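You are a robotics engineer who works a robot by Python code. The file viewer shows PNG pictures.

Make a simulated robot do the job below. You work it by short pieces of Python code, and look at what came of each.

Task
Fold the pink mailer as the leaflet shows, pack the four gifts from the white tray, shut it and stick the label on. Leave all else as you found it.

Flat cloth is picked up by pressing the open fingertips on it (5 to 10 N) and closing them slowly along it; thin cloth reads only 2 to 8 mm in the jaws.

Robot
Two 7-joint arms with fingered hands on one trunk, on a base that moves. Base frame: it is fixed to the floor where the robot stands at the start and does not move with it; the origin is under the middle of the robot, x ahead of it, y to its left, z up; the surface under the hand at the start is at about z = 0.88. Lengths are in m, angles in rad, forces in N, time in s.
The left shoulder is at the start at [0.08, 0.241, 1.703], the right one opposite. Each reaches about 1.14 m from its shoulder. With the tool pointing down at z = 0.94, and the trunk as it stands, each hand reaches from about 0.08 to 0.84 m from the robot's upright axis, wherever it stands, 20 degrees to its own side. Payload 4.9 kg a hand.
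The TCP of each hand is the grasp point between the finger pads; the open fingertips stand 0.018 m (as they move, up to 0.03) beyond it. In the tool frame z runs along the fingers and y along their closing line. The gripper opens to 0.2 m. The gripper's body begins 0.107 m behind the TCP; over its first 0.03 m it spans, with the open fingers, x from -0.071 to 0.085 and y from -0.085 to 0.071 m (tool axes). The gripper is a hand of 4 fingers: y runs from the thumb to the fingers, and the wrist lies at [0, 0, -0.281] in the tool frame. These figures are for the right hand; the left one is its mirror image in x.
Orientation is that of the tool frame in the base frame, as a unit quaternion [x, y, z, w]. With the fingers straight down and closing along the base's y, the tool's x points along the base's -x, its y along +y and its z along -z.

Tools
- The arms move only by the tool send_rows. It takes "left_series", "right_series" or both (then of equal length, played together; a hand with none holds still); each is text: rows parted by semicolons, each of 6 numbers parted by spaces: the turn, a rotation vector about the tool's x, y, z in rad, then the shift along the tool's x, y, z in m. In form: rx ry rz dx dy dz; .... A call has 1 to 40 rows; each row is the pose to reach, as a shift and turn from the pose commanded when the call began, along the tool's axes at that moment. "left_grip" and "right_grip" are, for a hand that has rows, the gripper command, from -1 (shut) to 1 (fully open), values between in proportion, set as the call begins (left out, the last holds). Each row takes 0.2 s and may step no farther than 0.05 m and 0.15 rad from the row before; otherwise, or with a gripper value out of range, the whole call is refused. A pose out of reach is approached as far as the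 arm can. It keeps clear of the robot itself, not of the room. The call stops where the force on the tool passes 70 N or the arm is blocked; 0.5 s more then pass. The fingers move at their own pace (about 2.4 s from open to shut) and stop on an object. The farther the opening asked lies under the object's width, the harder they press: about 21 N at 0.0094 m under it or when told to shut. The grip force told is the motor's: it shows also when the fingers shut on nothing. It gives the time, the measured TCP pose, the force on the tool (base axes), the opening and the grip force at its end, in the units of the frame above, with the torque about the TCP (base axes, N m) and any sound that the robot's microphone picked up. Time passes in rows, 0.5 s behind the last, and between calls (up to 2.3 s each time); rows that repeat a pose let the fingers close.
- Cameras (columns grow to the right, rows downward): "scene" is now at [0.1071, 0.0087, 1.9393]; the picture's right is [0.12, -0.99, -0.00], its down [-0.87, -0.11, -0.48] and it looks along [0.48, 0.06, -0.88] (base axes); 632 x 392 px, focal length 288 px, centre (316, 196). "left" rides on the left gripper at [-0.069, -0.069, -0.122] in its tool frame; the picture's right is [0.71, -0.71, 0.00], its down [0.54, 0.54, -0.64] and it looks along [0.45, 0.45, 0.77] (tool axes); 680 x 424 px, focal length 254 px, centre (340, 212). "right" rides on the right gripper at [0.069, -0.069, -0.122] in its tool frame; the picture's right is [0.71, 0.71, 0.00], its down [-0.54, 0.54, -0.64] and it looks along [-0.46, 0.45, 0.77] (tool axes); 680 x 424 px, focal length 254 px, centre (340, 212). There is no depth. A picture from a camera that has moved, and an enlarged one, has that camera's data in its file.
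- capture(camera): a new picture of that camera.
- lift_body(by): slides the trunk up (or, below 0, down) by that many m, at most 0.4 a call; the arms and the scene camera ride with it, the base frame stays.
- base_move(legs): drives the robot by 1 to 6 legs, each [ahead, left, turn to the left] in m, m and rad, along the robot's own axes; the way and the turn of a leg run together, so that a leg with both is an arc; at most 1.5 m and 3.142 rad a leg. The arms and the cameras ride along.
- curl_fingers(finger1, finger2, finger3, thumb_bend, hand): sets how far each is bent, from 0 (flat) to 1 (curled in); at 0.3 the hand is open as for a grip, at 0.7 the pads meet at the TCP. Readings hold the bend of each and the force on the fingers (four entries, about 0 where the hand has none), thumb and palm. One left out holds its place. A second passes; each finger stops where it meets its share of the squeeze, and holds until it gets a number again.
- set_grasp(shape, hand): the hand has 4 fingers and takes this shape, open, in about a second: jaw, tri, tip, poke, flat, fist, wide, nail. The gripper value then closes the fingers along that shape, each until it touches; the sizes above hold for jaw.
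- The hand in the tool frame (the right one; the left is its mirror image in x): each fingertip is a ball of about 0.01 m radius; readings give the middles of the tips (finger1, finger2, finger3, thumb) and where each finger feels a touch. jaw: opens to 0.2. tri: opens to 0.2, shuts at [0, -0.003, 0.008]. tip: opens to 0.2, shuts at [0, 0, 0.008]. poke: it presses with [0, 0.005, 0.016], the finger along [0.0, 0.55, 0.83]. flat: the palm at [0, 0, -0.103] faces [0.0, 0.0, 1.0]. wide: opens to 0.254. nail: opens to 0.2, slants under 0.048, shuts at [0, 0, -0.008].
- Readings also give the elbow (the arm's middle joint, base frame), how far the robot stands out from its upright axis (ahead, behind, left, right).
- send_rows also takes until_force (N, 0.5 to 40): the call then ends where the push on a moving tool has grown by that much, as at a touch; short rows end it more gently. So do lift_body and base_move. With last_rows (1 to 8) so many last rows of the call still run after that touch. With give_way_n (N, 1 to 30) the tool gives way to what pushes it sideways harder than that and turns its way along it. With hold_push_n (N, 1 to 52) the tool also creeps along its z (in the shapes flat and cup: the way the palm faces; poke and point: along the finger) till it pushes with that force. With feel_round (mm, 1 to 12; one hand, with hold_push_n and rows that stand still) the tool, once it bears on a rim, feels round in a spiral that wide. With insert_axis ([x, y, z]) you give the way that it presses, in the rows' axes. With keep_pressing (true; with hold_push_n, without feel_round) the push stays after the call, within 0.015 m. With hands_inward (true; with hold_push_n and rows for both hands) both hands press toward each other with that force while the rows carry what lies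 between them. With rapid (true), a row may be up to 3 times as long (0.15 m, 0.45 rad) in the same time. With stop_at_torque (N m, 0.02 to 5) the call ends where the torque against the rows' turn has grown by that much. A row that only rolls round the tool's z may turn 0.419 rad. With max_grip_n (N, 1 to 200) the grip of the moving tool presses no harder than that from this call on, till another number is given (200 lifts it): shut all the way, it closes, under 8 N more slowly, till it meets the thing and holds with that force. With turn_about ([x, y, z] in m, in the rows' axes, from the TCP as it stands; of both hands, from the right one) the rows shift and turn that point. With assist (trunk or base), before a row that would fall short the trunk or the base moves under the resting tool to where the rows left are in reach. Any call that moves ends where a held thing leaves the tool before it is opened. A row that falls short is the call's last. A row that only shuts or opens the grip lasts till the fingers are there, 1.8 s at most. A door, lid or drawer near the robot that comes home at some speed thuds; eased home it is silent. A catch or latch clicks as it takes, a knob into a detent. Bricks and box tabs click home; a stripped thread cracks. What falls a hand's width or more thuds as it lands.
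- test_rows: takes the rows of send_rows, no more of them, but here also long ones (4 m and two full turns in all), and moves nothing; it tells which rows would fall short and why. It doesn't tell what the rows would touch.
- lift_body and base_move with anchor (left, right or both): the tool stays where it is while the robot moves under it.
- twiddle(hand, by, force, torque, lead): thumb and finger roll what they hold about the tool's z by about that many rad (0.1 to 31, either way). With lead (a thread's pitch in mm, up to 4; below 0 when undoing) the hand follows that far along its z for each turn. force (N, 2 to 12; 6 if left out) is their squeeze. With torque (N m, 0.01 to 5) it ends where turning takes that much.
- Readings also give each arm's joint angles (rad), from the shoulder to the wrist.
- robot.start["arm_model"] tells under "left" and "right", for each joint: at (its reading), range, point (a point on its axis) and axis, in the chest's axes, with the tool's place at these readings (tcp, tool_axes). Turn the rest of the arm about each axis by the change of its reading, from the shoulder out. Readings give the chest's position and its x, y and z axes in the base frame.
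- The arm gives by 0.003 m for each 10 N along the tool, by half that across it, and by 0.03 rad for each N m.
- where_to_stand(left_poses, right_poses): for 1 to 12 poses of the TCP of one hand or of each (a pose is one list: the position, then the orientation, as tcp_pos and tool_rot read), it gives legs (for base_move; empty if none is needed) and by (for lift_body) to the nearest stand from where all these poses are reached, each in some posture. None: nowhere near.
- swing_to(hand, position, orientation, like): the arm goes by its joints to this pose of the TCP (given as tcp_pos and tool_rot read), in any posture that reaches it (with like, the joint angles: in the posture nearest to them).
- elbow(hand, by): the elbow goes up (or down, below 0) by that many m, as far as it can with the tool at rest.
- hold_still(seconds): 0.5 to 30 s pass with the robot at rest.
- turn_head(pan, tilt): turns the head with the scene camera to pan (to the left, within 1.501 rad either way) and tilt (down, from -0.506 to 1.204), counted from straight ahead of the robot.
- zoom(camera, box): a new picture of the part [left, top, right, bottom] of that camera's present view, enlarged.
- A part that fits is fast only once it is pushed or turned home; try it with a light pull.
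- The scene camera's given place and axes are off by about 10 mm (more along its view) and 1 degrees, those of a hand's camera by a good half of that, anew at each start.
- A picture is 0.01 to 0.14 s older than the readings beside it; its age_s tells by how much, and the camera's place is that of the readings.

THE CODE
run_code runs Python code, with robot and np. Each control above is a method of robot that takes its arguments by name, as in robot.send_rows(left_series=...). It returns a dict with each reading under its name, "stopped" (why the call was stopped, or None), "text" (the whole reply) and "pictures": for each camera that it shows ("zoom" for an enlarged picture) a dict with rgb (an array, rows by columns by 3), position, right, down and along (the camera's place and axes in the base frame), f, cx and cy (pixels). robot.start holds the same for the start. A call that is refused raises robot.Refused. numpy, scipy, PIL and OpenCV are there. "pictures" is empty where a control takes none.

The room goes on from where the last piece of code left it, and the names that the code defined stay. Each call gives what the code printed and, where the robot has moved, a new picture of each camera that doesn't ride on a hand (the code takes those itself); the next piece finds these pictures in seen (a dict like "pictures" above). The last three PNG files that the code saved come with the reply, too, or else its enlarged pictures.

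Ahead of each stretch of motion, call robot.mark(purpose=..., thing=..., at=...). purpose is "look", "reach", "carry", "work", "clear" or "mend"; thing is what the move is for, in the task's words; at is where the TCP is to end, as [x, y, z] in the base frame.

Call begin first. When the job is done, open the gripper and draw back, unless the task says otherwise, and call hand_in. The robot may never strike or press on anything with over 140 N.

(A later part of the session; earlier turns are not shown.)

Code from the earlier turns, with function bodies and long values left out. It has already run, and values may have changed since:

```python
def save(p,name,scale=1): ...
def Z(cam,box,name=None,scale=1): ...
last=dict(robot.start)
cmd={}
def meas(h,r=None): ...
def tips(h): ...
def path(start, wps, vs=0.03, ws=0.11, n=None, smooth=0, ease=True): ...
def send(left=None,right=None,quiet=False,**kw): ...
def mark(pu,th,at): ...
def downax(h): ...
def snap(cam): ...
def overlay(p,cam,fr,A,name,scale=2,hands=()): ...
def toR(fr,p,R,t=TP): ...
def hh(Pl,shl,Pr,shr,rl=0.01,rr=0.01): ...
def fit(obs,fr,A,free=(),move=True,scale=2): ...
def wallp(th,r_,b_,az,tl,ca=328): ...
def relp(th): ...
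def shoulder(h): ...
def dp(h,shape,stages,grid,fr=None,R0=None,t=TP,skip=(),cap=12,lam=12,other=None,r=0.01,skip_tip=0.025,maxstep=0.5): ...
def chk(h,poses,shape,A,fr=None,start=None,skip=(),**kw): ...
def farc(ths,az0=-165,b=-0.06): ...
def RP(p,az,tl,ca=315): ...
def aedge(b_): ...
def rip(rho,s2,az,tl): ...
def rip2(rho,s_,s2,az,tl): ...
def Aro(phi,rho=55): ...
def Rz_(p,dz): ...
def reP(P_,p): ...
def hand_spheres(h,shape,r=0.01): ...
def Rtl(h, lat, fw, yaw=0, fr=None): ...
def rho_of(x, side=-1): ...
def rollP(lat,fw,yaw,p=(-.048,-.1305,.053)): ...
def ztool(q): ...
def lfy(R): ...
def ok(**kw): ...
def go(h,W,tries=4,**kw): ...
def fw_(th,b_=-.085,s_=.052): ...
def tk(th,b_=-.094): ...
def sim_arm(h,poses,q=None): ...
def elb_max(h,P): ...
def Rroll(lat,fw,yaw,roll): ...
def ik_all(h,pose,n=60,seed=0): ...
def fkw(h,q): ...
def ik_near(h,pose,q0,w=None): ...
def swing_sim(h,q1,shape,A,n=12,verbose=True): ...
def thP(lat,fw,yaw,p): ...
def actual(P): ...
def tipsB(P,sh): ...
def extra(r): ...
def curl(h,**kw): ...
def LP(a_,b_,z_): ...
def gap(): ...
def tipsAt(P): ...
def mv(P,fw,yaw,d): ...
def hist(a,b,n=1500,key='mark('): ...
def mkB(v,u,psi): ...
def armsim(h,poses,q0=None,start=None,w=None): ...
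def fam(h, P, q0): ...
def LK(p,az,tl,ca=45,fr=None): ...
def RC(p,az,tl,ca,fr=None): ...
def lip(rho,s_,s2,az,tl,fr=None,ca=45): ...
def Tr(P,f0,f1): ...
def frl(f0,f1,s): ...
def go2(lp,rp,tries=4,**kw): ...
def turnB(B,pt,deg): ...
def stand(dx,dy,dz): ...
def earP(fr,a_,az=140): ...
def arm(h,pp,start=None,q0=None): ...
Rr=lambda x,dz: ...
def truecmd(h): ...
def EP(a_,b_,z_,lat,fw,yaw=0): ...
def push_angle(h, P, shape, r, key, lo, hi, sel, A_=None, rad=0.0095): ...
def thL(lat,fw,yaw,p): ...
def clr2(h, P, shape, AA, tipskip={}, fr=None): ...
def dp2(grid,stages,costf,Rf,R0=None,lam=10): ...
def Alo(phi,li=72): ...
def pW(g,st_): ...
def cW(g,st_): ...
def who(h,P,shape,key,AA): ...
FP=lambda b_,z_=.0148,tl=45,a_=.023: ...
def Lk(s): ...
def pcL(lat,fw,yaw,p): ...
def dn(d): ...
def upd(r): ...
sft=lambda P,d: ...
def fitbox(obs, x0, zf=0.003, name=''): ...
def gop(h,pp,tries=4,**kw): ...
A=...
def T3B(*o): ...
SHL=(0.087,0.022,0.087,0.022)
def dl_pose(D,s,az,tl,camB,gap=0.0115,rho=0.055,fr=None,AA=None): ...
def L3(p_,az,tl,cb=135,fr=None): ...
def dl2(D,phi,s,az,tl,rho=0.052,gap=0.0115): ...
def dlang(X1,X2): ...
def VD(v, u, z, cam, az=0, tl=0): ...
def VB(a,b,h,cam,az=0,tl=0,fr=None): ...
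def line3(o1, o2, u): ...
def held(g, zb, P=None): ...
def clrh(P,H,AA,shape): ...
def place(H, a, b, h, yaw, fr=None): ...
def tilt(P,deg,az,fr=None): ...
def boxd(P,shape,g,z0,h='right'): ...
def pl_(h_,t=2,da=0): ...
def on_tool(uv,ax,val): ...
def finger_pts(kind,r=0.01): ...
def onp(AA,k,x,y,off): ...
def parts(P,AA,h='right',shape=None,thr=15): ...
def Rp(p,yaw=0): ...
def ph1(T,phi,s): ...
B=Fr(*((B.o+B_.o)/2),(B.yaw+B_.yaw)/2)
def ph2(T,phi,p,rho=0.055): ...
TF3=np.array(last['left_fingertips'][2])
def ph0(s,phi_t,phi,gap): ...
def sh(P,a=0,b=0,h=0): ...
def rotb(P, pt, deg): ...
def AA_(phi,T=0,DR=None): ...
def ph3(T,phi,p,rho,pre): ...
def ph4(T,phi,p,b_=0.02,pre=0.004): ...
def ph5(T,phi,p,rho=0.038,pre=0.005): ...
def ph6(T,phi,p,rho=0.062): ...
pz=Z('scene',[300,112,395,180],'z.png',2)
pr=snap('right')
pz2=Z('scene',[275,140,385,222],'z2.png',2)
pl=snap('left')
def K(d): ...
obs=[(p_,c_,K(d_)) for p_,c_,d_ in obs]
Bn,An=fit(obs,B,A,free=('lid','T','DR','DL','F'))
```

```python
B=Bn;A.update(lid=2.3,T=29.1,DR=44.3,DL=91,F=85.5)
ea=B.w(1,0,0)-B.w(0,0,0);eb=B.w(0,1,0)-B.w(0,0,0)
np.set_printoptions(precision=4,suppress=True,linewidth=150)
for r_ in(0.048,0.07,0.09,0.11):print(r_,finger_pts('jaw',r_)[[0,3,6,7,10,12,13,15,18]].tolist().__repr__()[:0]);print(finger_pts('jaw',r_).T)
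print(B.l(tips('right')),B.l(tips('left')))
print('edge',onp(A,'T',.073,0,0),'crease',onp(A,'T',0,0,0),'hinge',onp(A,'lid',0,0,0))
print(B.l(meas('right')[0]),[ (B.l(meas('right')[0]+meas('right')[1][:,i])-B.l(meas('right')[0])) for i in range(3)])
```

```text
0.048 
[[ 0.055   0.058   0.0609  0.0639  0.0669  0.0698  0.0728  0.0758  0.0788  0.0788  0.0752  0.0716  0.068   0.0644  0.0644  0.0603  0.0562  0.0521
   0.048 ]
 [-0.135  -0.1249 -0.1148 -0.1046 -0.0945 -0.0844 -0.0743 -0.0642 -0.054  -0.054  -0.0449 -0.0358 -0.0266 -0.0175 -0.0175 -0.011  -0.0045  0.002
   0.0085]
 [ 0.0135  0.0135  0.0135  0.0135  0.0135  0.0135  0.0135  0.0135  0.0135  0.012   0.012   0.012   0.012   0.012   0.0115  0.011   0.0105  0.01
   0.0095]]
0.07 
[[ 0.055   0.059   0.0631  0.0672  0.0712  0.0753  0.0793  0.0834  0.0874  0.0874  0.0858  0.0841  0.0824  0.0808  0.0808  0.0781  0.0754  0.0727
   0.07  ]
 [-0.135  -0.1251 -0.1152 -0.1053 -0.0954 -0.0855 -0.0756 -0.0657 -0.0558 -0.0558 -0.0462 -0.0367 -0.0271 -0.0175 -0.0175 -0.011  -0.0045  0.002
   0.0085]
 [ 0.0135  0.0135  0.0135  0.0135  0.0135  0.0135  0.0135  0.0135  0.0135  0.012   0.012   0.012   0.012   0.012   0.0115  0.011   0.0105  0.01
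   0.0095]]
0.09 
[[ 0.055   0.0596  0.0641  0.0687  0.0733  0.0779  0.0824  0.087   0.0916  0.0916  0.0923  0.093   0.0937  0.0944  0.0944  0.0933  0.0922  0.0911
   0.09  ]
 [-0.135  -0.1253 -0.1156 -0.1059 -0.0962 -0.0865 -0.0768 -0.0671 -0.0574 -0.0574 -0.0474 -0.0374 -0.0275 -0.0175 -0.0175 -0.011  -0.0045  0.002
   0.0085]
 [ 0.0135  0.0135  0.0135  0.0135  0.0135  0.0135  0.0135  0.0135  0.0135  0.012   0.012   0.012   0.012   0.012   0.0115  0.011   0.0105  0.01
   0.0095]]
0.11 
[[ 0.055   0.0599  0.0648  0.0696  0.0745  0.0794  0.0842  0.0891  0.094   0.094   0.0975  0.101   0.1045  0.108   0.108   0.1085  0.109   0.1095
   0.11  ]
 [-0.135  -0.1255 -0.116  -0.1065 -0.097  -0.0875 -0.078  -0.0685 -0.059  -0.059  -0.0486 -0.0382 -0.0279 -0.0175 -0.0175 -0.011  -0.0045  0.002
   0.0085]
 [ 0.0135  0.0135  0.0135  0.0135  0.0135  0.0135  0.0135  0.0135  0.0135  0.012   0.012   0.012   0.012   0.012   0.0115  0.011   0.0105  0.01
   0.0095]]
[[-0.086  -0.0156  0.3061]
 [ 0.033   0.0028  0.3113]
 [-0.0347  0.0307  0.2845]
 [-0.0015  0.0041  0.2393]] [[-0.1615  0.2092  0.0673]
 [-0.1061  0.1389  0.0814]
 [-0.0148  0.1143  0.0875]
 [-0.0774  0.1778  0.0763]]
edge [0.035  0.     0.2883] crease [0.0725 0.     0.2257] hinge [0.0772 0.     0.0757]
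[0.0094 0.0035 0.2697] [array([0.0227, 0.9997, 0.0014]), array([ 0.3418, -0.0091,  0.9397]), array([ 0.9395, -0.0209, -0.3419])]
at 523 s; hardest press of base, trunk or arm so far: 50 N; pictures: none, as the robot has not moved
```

```python
def inner(r_,z):
    f=finger_pts('jaw',r_);return np.interp(z,f[:,1]+np.arange(19)*1e-7,f[:,0]-f[:,2]*1.04)
def EP(phi,T,p,r_=0.11,z=-0.03,b=-0.01,extra=0):
    AA=AA_(phi,T);e=onp(AA,'T',.073,b,0)
    return toR(B,e+np.array([0,0,extra]),Rp(p),np.array([0,inner(r_,z),z])),AA
LS=L3((-0.022,0.119,0.0905),112,12,100,fr=B)
for r_,z,p in((0.11,-0.028,12),(0.11,-0.028,18),(0.10,-0.028,14),(0.11,-0.02,18)):
  print('r',r_,'z',z,'p',p)
  for phi,T in((-2.8,29),(6,60),(12,85),(18,105),(25,105)):
    P,AA=EP(phi,T,p,r_,z);shp=('deep',r_,'tuck',0.035)
    e=onp(AA,'T',.073,0,0);hg=onp(AA,'lid',0,0,0)
    print('  ',phi,T,e[[0,2]],'chord %.0f'%np.degrees(np.arctan2(hg[0]-e[0],e[2]-hg[2])),parts(P,AA,shape=shp,thr=15),'hh',hh(LS,SHL,P,shp),'low %.3f'%min((B.l(P[0]+hand_spheres('right',shp)[:,:3]@P[1].T)[:,2]-hand_spheres('right',shp)[:,3])))
```

```text
r 0.11 z -0.028 p 12
   -2.8 29 [0.0314 0.2876] chord 12 {'T:f212': np.float64(-1.0)} hh 50 low 0.119
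   6 60 [0.0338 0.2678] chord 13 {'T:f212': np.float64(-1.0)} hh 51 low 0.099
   12 85 [0.0385 0.2438] chord 13 {'F:body20': np.float64(13.8), 'T:f212': np.float64(-1.0)} hh 57 low 0.075
   18 105 [0.0506 0.2222] chord 10 {'F:th1': np.float64(7.3), 'F:body20': np.float64(-8.2), 'B:th18': np.float64(11.7), 'lid:th18': np.float64(9.9), 'T:f212': np.float64(-1.2)} hh 56 low 0.054
   25 105 [0.0687 0.2244] chord 3 {'F:body20': np.float64(6.3), 'B:th17': np.float64(3.9), 'lid:th18': np.float64(-4.6), 'T:f212': np.float64(-1.0)} hh 45 low 0.056
r 0.11 z -0.028 p 18
   -2.8 29 [0.0314 0.2876] chord 12 {'T:f212': np.float64(-1.0)} hh 48 low 0.126
   6 60 [0.0338 0.2678] chord 13 {'T:f212': np.float64(-1.0)} hh 45 low 0.106
   12 85 [0.0385 0.2438] chord 13 {'T:f212': np.float64(-1.0)} hh 49 low 0.082
   18 105 [0.0506 0.2222] chord 10 {'F:th3': np.float64(12.8), 'F:body20': np.float64(7.3), 'T:f218': np.float64(-3.0)} hh 57 low 0.060
   25 105 [0.0687 0.2244] chord 3 {'F:body20': np.float64(8.8), 'B:th18': np.float64(10.1), 'lid:th18': np.float64(7.8), 'T:f212': np.float64(-1.1)} hh 54 low 0.063
r 0.1 z -0.028 p 14
   -2.8 29 [0.0314 0.2876] chord 12 {'T:f212': np.float64(-0.9)} hh 50 low 0.126
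   6 60 [0.0338 0.2678] chord 13 {'T:f212': np.float64(-0.9)} hh 49 low 0.107
   12 85 [0.0385 0.2438] chord 13 {'T:f212': np.float64(-0.9)} hh 55 low 0.083
   18 105 [0.0506 0.2222] chord 10 {'F:th2': np.float64(14.6), 'F:body20': np.float64(1.0), 'lid:th18': np.float64(14.6), 'T:f218': np.float64(-4.8)} hh 59 low 0.061
   25 105 [0.0687 0.2244] chord 3 {'F:body20': np.float64(9.9), 'B:th17': np.float64(10.2), 'lid:th18': np.float64(0.5), 'T:f212': np.float64(-1.0)} hh 47 low 0.063
r 0.11 z -0.02 p 18
   -2.8 29 [0.0314 0.2876] chord 12 {'T:f212': np.float64(-0.9)} hh 46 low 0.126
   6 60 [0.0338 0.2678] chord 13 {'T:f212': np.float64(-0.9)} hh 43 low 0.106
   12 85 [0.0385 0.2438] chord 13 {'T:f212': np.float64(-0.9)} hh 47 low 0.082
   18 105 [0.0506 0.2222] chord 10 {'F:th4': np.float64(8.6), 'F:body20': np.float64(11.5), 'T:f218': np.float64(-3.6)} hh 55 low 0.060
   25 105 [0.0687 0.2244] chord 3 {'F:body20': np.float64(7.4), 'T:f212': np.float64(-0.9)} hh 59 low 0.063
at 523 s; hardest press of base, trunk or arm so far: 50 N; pictures: none, as the robot has not moved
```

```python
cmd['left']=truecmd('left');cmd['right']=truecmd('right')
L0=cmd['left'];print(B.l(L0[0]+L0[1]@TF3))
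LSu=sh(LS,h=0.007)
lp=[sh(L0,h=0.005),sh(L0,h=0.010)]+path(sh(L0,h=0.010),[LSu],n=4)
P0,_=EP(-2.8,29,14,extra=0.02)
rp=path(cmd['right'],[P0],n=6)
arm('right',rp+path(P0,[EP(21,105,17)[0]],n=6));arm('left',lp)
print(ok(left=lp,right=rp))
mark('reach','tuck flap of the pink mailer',P0[0])
curl('right',finger2=0.30)
r=go2(lp,rp)
print(B.l(tips('left'))[2],last['left_fingertips'][2],B.l(tips('right'))[[1,3]],last['right_fingertips'])
pz2=Z('scene',[275,105,400,215]);overlay(pz2,'scene',B,A,'o1.png')
pr=snap('right');overlay(pr,'right',B,A,'o2.png');pl=snap('left');overlay(pl,'left',B,A,'o3.png')
```

```text
[-0.0207  0.109   0.0888]
right err 0.0000 j6 -0.83 -0.66 j7 0.98 1.26 j5 -1.16 -0.97 j4min 1.56 elb x> 0.07 |y|> 0.23 u [0.74 0.76] wrist x> 0.4 wrist u [0.43 0.44]
left err 0.0000 j6 -1.81 -1.81 j7 -2.15 -2.15 j5 0.2 0.2 j4min 1.88 elb x> 0.12 |y|> 0.24 u [0.29 0.29] wrist x> 0.53 wrist u [0.18 0.18]
every row is in reach
524.9 None [1.0, 0.36, 0.95, 0.57] [0.0, 0.0, 0.0, 0.1, 0.1, 0.0] [0.4, -0.1, 0.2] [[0.0507, 0.0026, 0.3542], [0.0016, 0.0037, 0.2306]] []
t 526.9 stopped: None
  | left joints allow a turn about the tool's z of: [0.873, -5.061]
  | right joints allow a turn about the tool's z of: [1.92, -4.014]
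  | hardest press of base, trunk or arm so far: 50 N
  | stops so far: 3
  left tcp [0.5021, 0.115, 0.9728] F [0.2, -0.1, -0.5] M [-0.03, -0.01, 0.04] w 0.0751 ff [0.1, 0.0, 0.1, 0.0, 0.1, 0.0] q [-0.358, 0.014, 0.349, 1.883, 0.195, -1.819, -2.142] elb [0.0756, 0.1717, 1.1617] dcmd [-0.1 -0.8 -0.3]
  right tcp [0.6307, -0.0684, 1.095] F [0.5, 0.6, 0.1] M [0.01, 0.0, -0.03] w 0.1027 ff [0.1, 0.0, 0.0, 0.1, 0.0, 0.1] q [-0.41, -0.11, -0.209, 1.803, -1.068, -0.738, 1.086] elb [0.0172, -0.3044, 1.1545] dcmd [ 0.2 -1.6  0.7]
[-0.0208  0.1313  0.0915] [0.0806, -0.0114, 0.0114] [[ 0.0736 -0.0117  0.317 ]
 [ 0.0348 -0.0115  0.1729]] [[-0.0212, 0.0018, -0.1016], [-0.0001, 0.1099, 0.0084], [0.0263, -0.0014, -0.047], [0.0002, -0.0393, 0.006]]
at 527 s; hardest press of base, trunk or arm so far: 50 N; pictures: scene, o1.png, o2.png, o3.png
```

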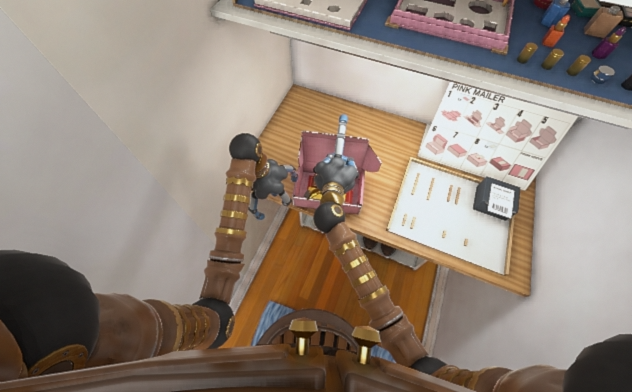

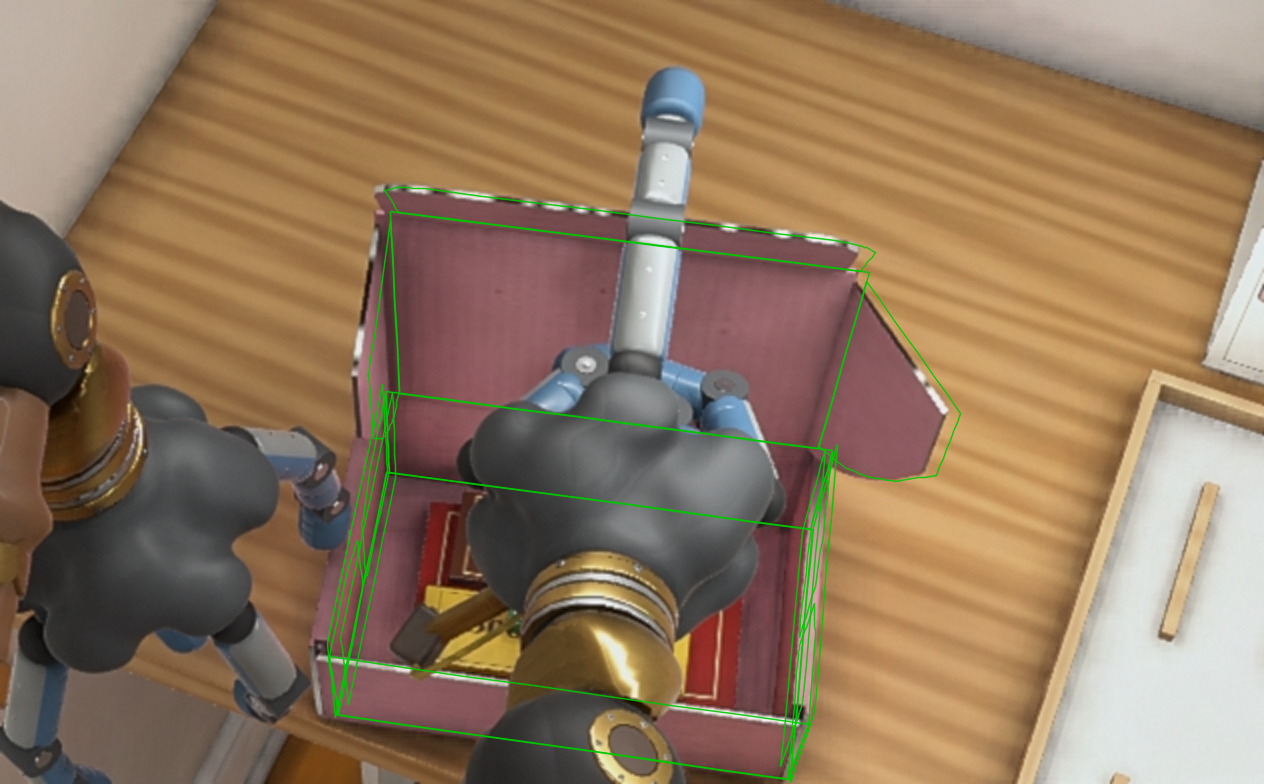

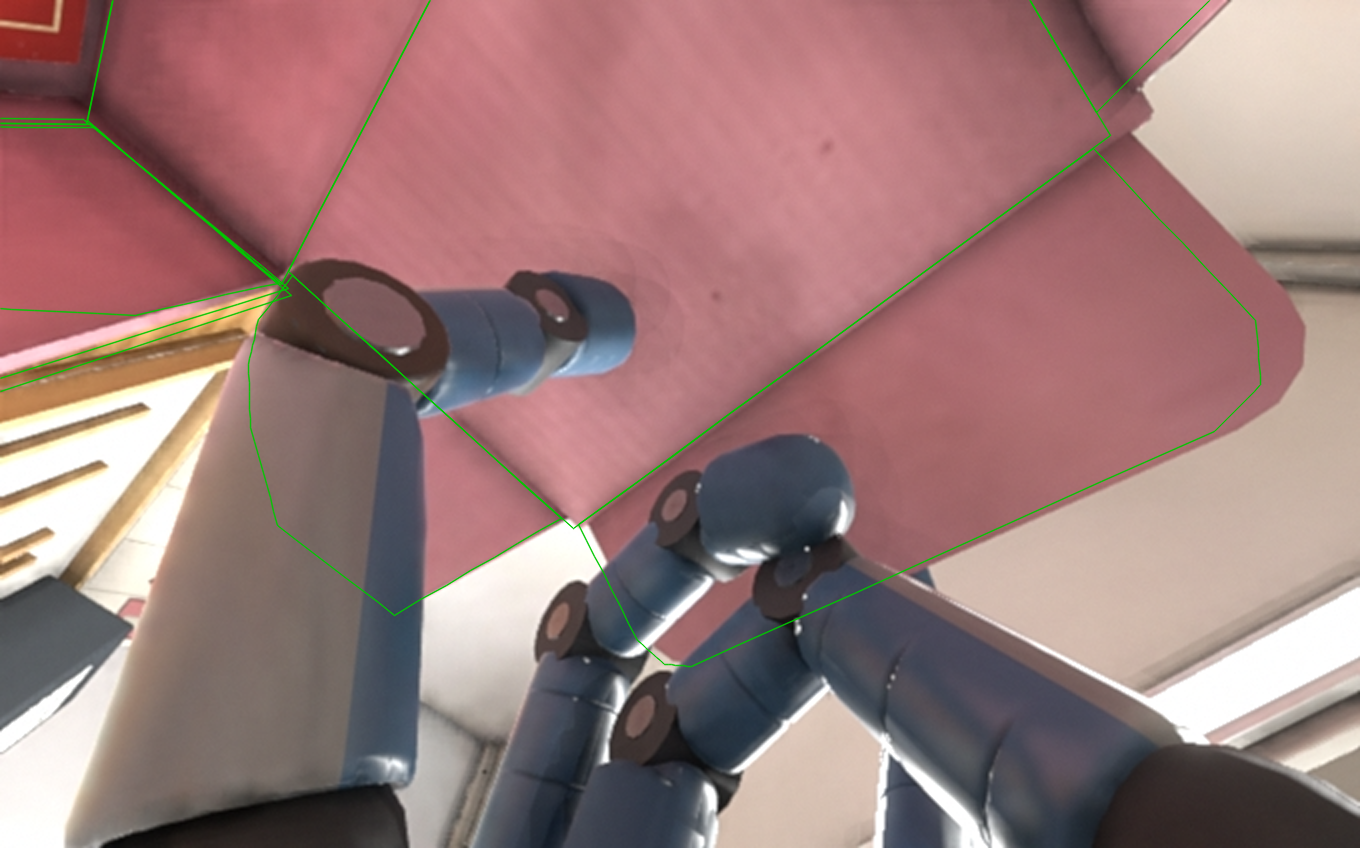

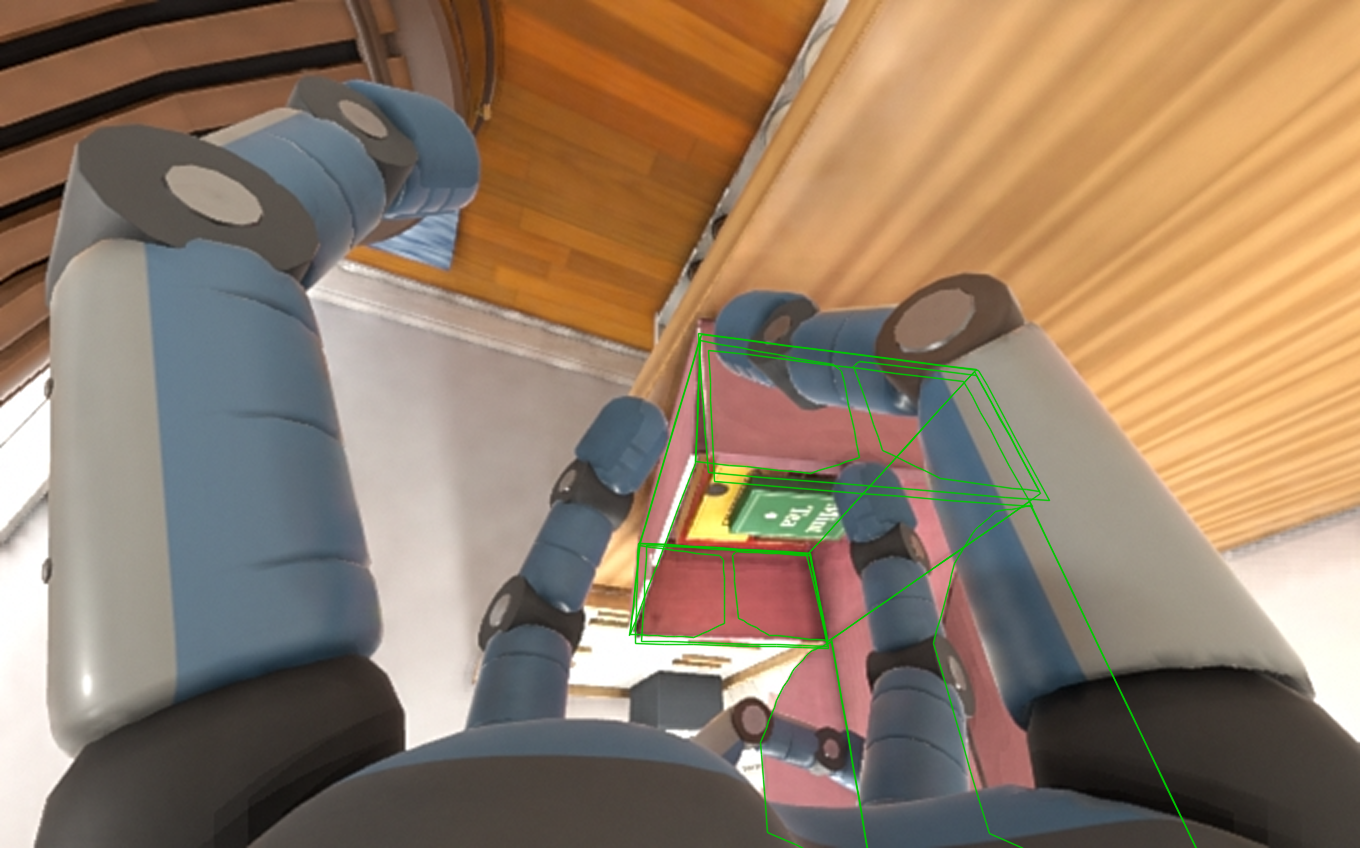

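```python
print(last['left_bend'],last['left_touch'])
curl('left',finger3=0.39)
print(last['left_fingertips'],B.l(tips('left'))[2])
pz2=Z('scene',[275,105,400,215],'o1.png');pr=snap('right');save(pr,'o2.png',2);pl=snap('left');save(pl,'o3.png',2)
print(pz2['rgb'].shape)
save(pz2,'o1.png',2)
```

```text
[0.39, 0.64, 0.41, 0.65] [None, None, [0.0882, -0.0139, 0.02], None]
527.9 None [0.39, 0.64, 0.39, 0.65] [0.0, 0.0, 0.0, 0.0, 0.0, 0.1] [-0.3, 0.6, -0.3] [[-0.1079, 0.1472, 0.0852], [-0.0801, 0.1868, 0.0804]] []
[[-0.0873, 0.0002, 0.0072], [-0.0002, 0.0251, 0.0082], [0.0867, 0.0004, 0.0076], [-0.0003, -0.0235, 0.0073]] [-0.0229  0.1191  0.0976]
(392, 632, 3)
at 528 s; hardest press of base, trunk or arm so far: 50 N; pictures: scene, o2.png, o3.png, o1.png
```

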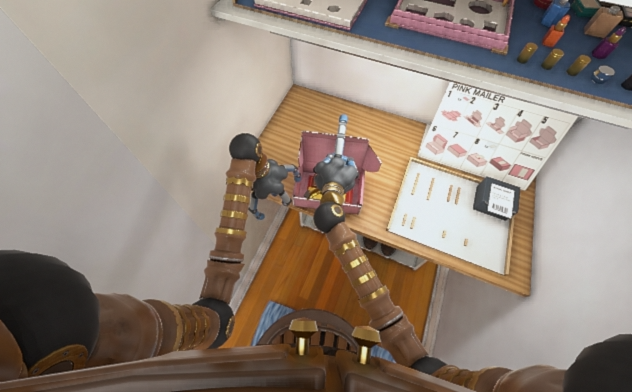

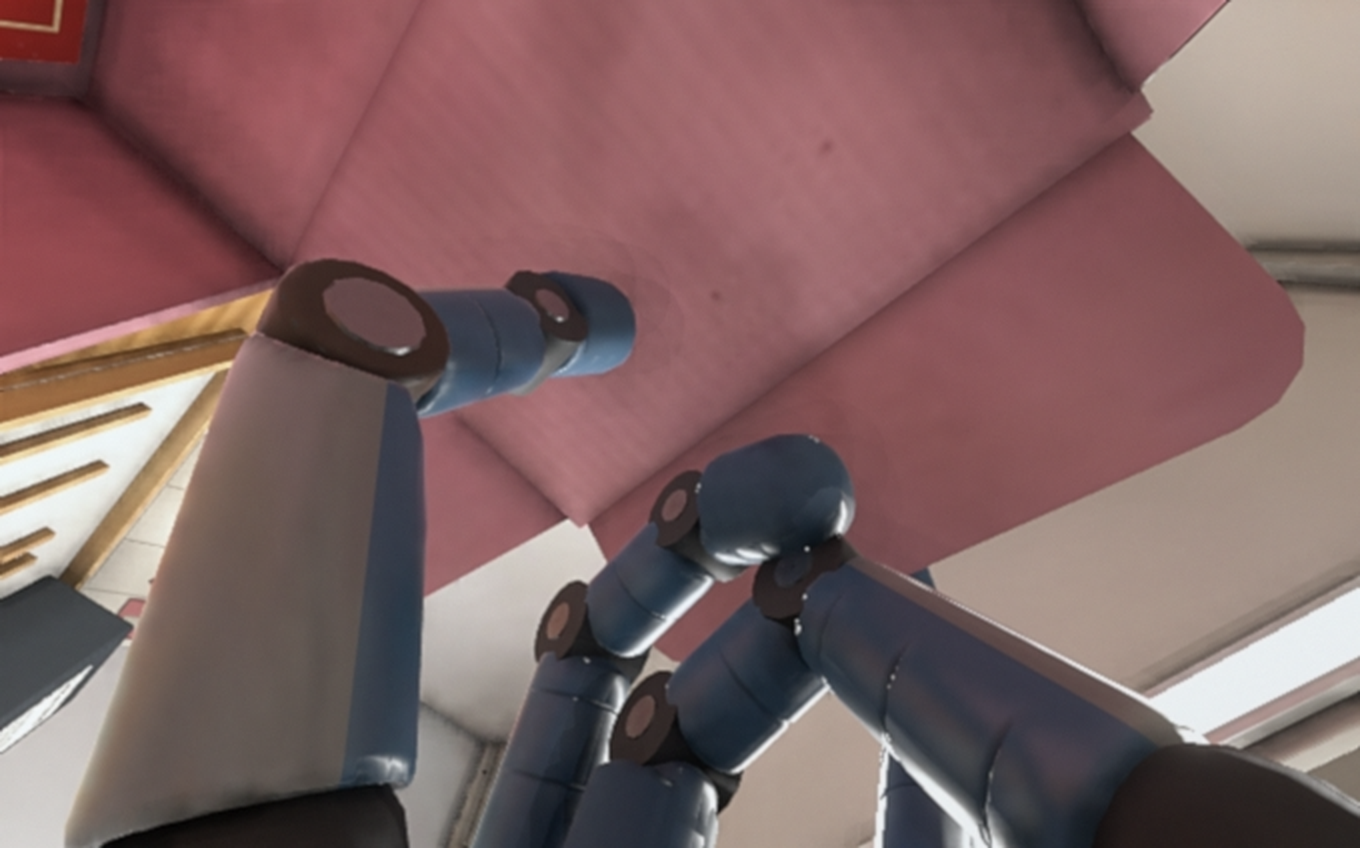

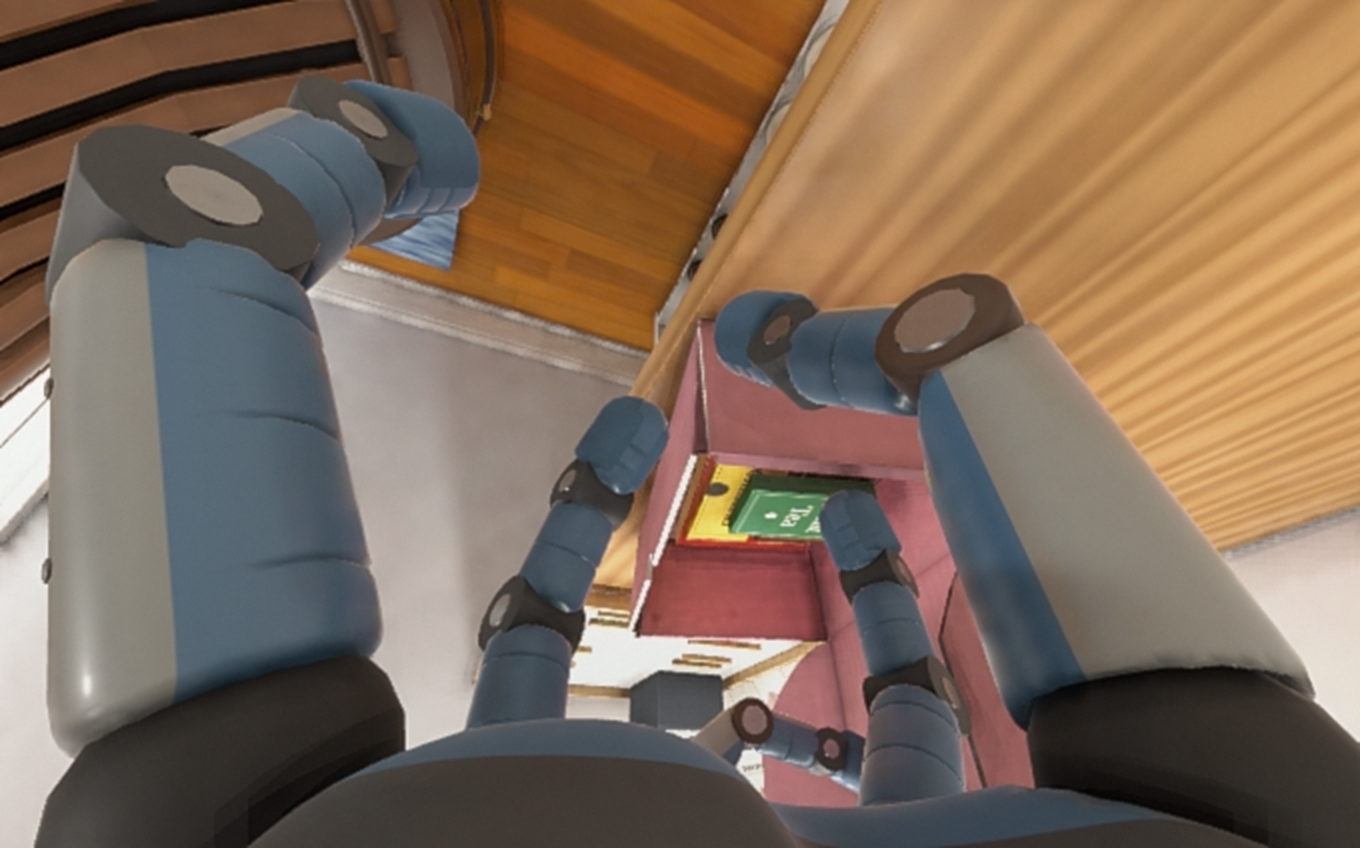

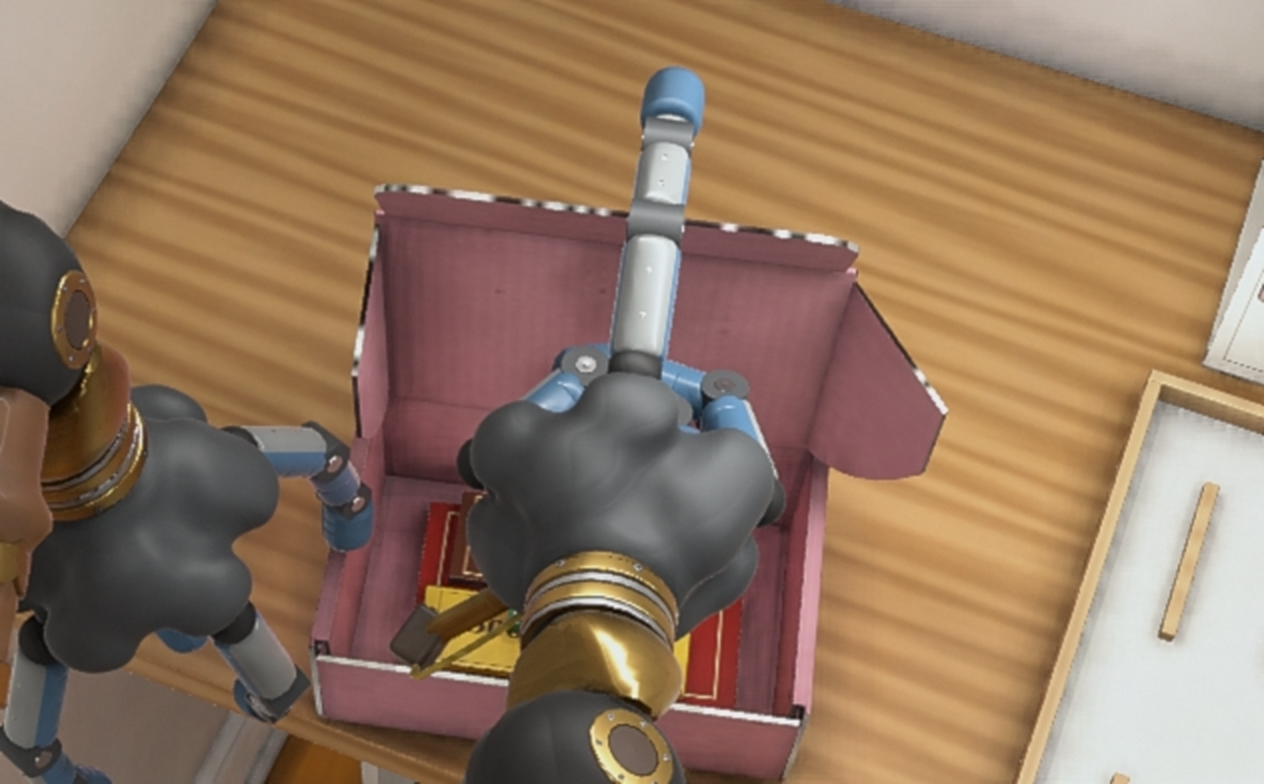

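```python
obs=[(pz2,'scene',K({'lid1':(856,272),'DR5':(946,412),'DR4':(923,473),'DL5':(356,375),'F2':(316,655),'F1':(801,722),'base3':(318,716),'base0':(785,778),'T4':(388,189),'T3':(848,245)})),
(pr,'right',K({'lid2':(1150,115),'lid1':(582,524)})),(pl,'left',K({'F2':(695,455),'F1':(637,633),'base3':(700,322)}))]
Bn,An=fit(obs,B,A,free=('lid','T','DR','DL','F'))
overlay(pz2,'scene',Bn,An,'o1.png');overlay(pr,'right',Bn,An,'o2.png');overlay(pl,'left',Bn,An,'o3.png')
print(B.l(Bn.o))
```

```text
fit [ 0.1058 -0.3683  0.0015] yaw 14.0 {'lid': 2.8, 'T': 28.5, 'DR': 44.2, 'DL': 91.4, 'F': 86.6} rms 3.03
[-0.0011  0.0058  0.    ]
at 528 s; hardest press of base, trunk or arm so far: 50 N; pictures: o1.png, o2.png, o3.png
```

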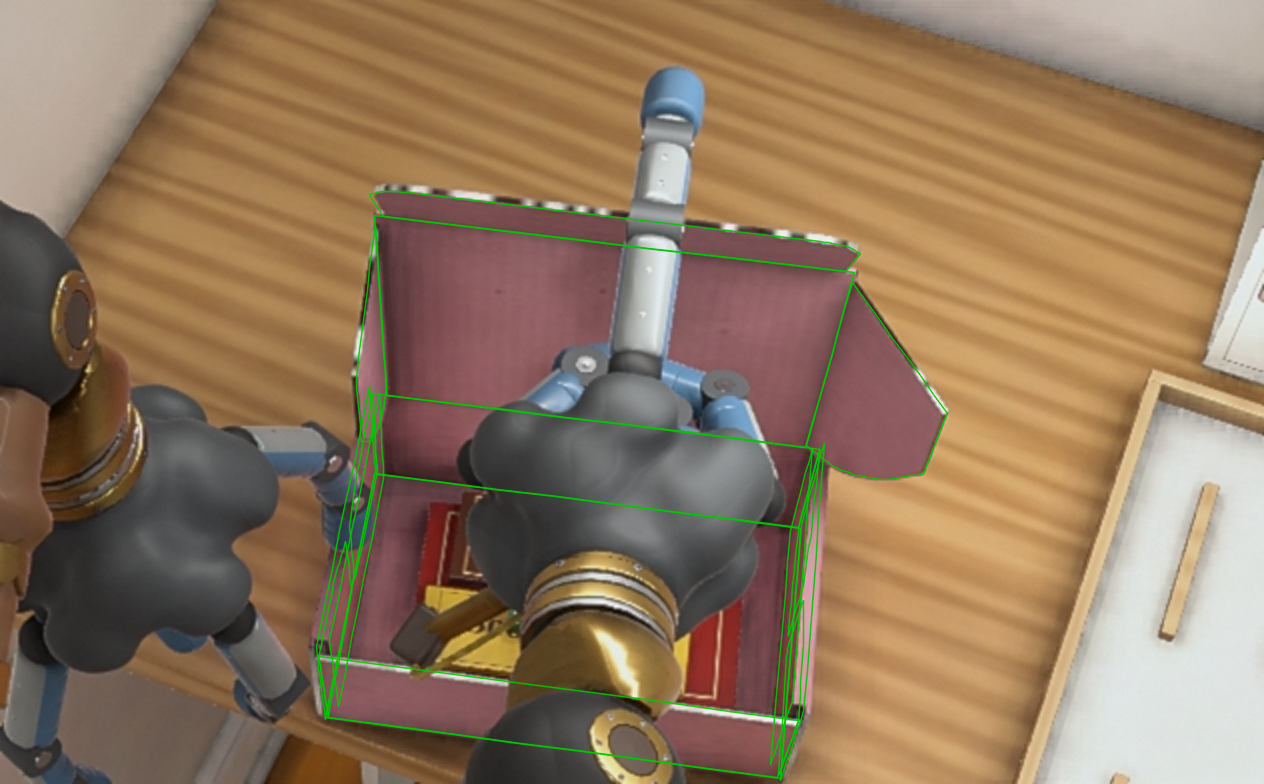

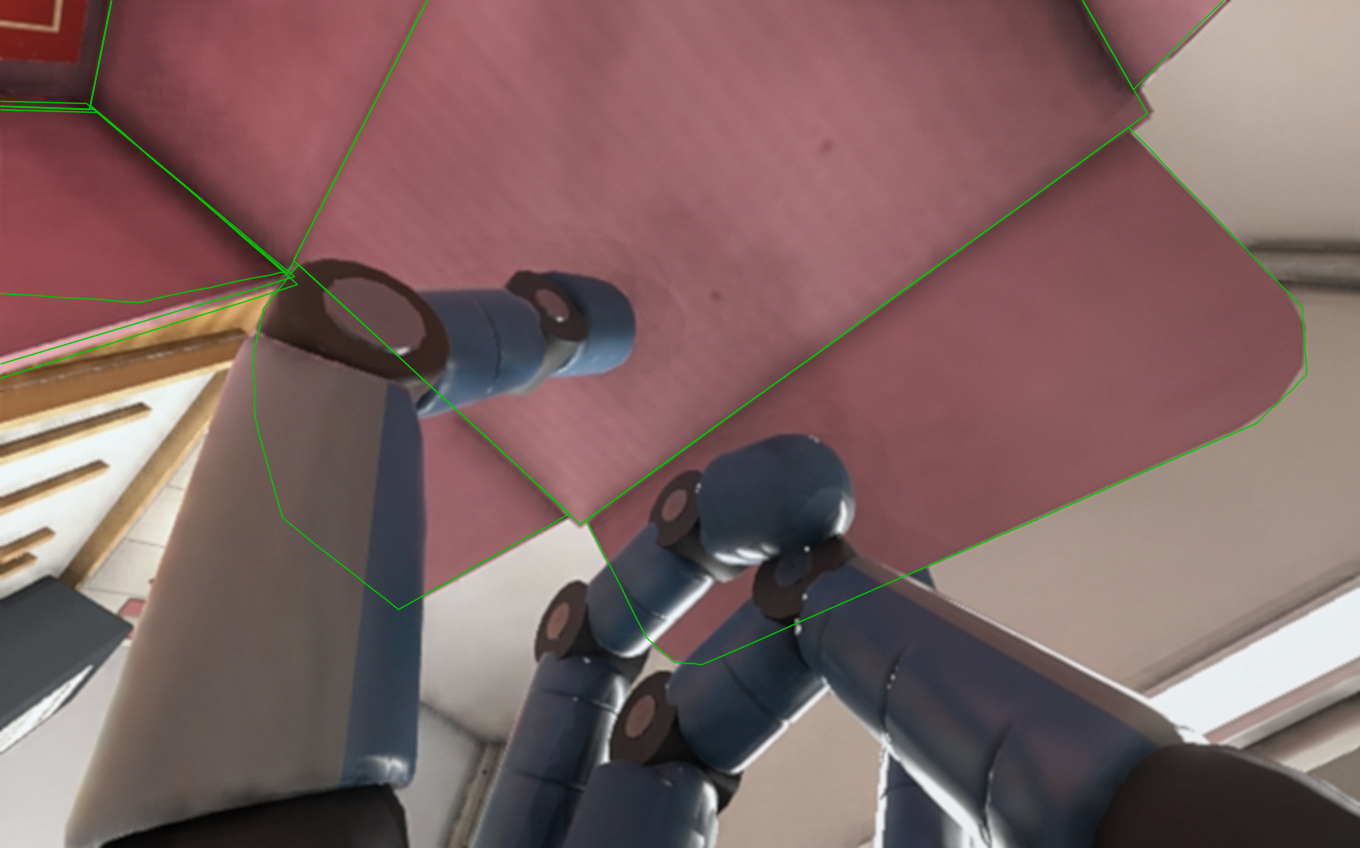

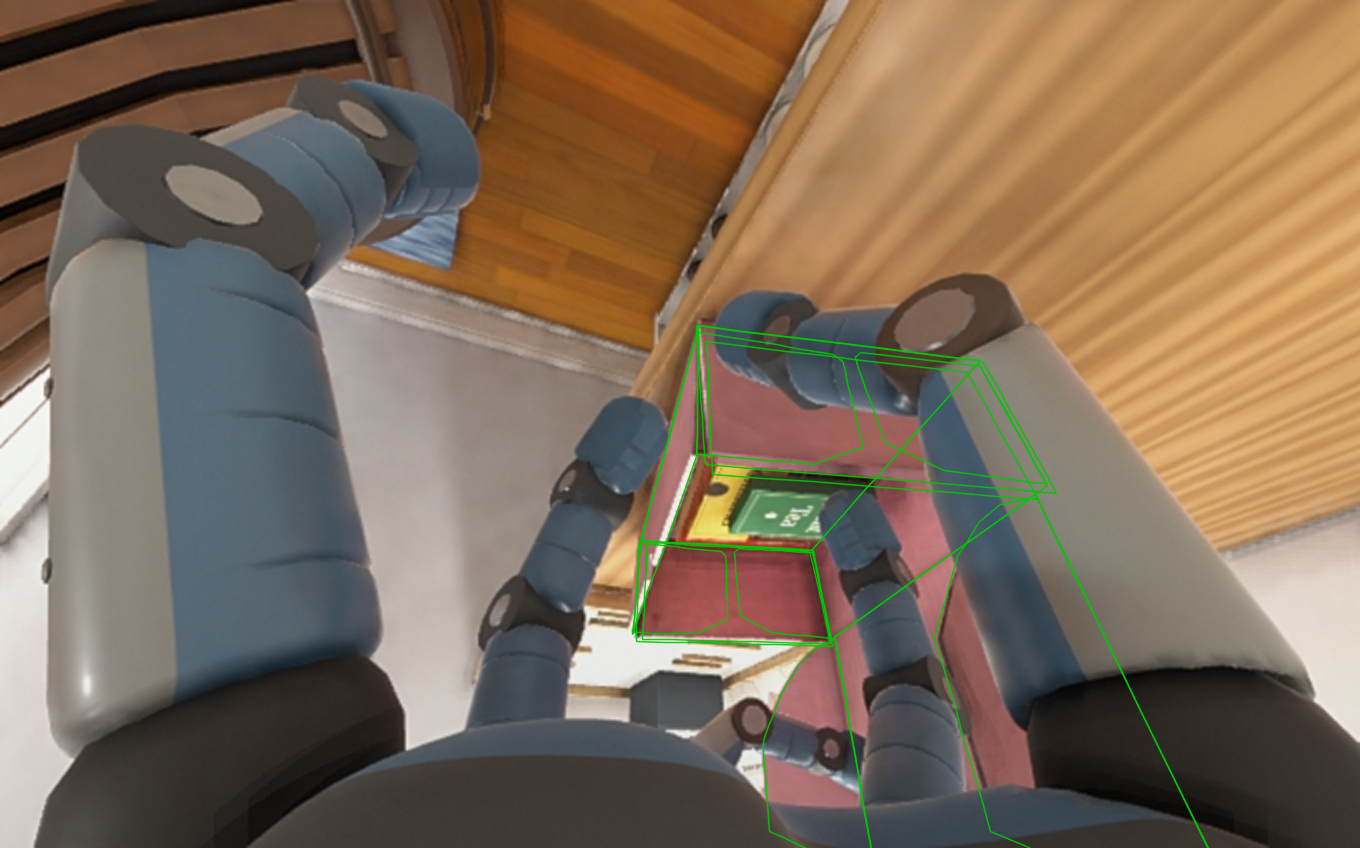

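```python
B=Bn;A.update(lid=2.8,T=28.5,DR=44.2,DL=91,F=86)
ea=B.w(1,0,0)-B.w(0,0,0);eb=B.w(0,1,0)-B.w(0,0,0)
LS=L3((-0.022,0.119,0.0905),112,12,100,fr=B)
mark('work','pink mailer (hold it by its left wall)',LS[0])
r=send(left=[sh(LS,h=0.005),sh(LS,h=0.001)],quiet=True)
r=send(left=[cmd['left']]*7,hold_push_n=11,keep_pressing=True,insert_axis=downax('left'))
print(B.l(tips('left'))[2],last['left_fingertips'][2],last['left_touch'],last['left_bend'])
```

```text
t 530.5 stopped: None
  | left joints allow a turn about the tool's z of: [0.698, -5.061]
  | hardest press of base, trunk or arm so far: 50 N
  | stops so far: 3
  left tcp [0.5011, 0.119, 0.9613] F [-1.6, -0.5, 8.8] M [-0.45, -0.67, -0.06] w 0.0751 ff [0.0, 0.0, 8.6, 0.1, 0.0, 0.1] q [-0.353, -0.016, 0.351, 1.878, 0.216, -1.756, -2.149] elb [0.0632, 0.1748, 1.1558] dcmd [0. 0. 0.]
[-0.0211  0.1199  0.0895] [0.0863, -0.0013, 0.0067] [None, None, [0.0897, -0.0074, 0.018], None] [0.39, 0.64, 0.39, 0.65]
at 531 s; hardest press of base, trunk or arm so far: 50 N; pictures: scene
```

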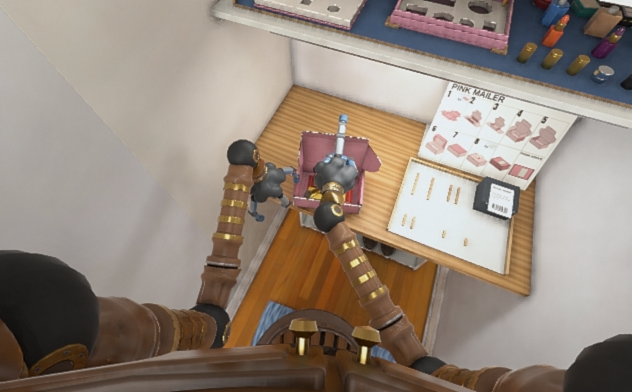

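```python
A['lid']=2.8
pp=[EP(-3.3,28.5,14,extra=0.012)[0],EP(-3.3,28.5,14,extra=0.003)[0]]+[EP(ph,T,14.5,extra=ex)[0] for ph,T,ex in((-1,36,-0.001),(2,44,-0.002),(5,52,-0.002),(7,60,-0.002),(9,66,-0.002),(10,70,-0.002))]
mark('work','tuck flap of the pink mailer (pre-bend its crease)',pp[-1][0])
r=gop('right',pp+[pp[-1]])
print(last['right_touch'],last['right_fingertips'],B.l(tips('left'))[2])
def lk():
    global pz2,pr,pl
    pz2=Z('scene',[275,105,400,215]);pr=snap('right');pl=snap('left')
lk();AA=AA_(10,70)
overlay(pz2,'scene',B,AA,'o1.png');overlay(pr,'right',B,AA,'o2.png')
```

```text
t 532.8 stopped: None
  | right joints allow a turn about the tool's z of: [1.745, -4.189]
  | hardest press of base, trunk or arm so far: 50 N
  | stops so far: 3
  left tcp [0.4999, 0.1197, 0.9615] F [-1.3, 0.3, 9.9] M [-0.51, -0.82, 0.05] w 0.0751 ff [0.0, 0.0, 9.9, 0.0, 0.0, 0.0] q [-0.351, -0.017, 0.353, 1.88, 0.22, -1.751, -2.149] elb [0.0625, 0.1751, 1.1574] dcmd [-1.2  0.7  0.2]
  right tcp [0.6362, -0.0606, 1.0447] F [-0.9, 0.6, 3.6] M [-0.03, -0.12, 0.02] w 0.1027 ff [0.1, 3.5, 0.0, 0.0, 0.1, 0.0] q [-0.408, -0.086, -0.215, 1.658, -1.18, -0.684, 1.241] elb [0.0299, -0.3014, 1.1516] dcmd [-1.3  0.   0.1]
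[None, [-0.0006, 0.0966, -0.0249], None, None] [[-0.0212, 0.0018, -0.1016], [-0.0005, 0.1108, 0.0074], [0.0263, -0.0014, -0.047], [0.0002, -0.0393, 0.006]] [-0.0216  0.1186  0.0877]
at 533 s; hardest press of base, trunk or arm so far: 50 N; pictures: scene, o1.png, o2.png
```

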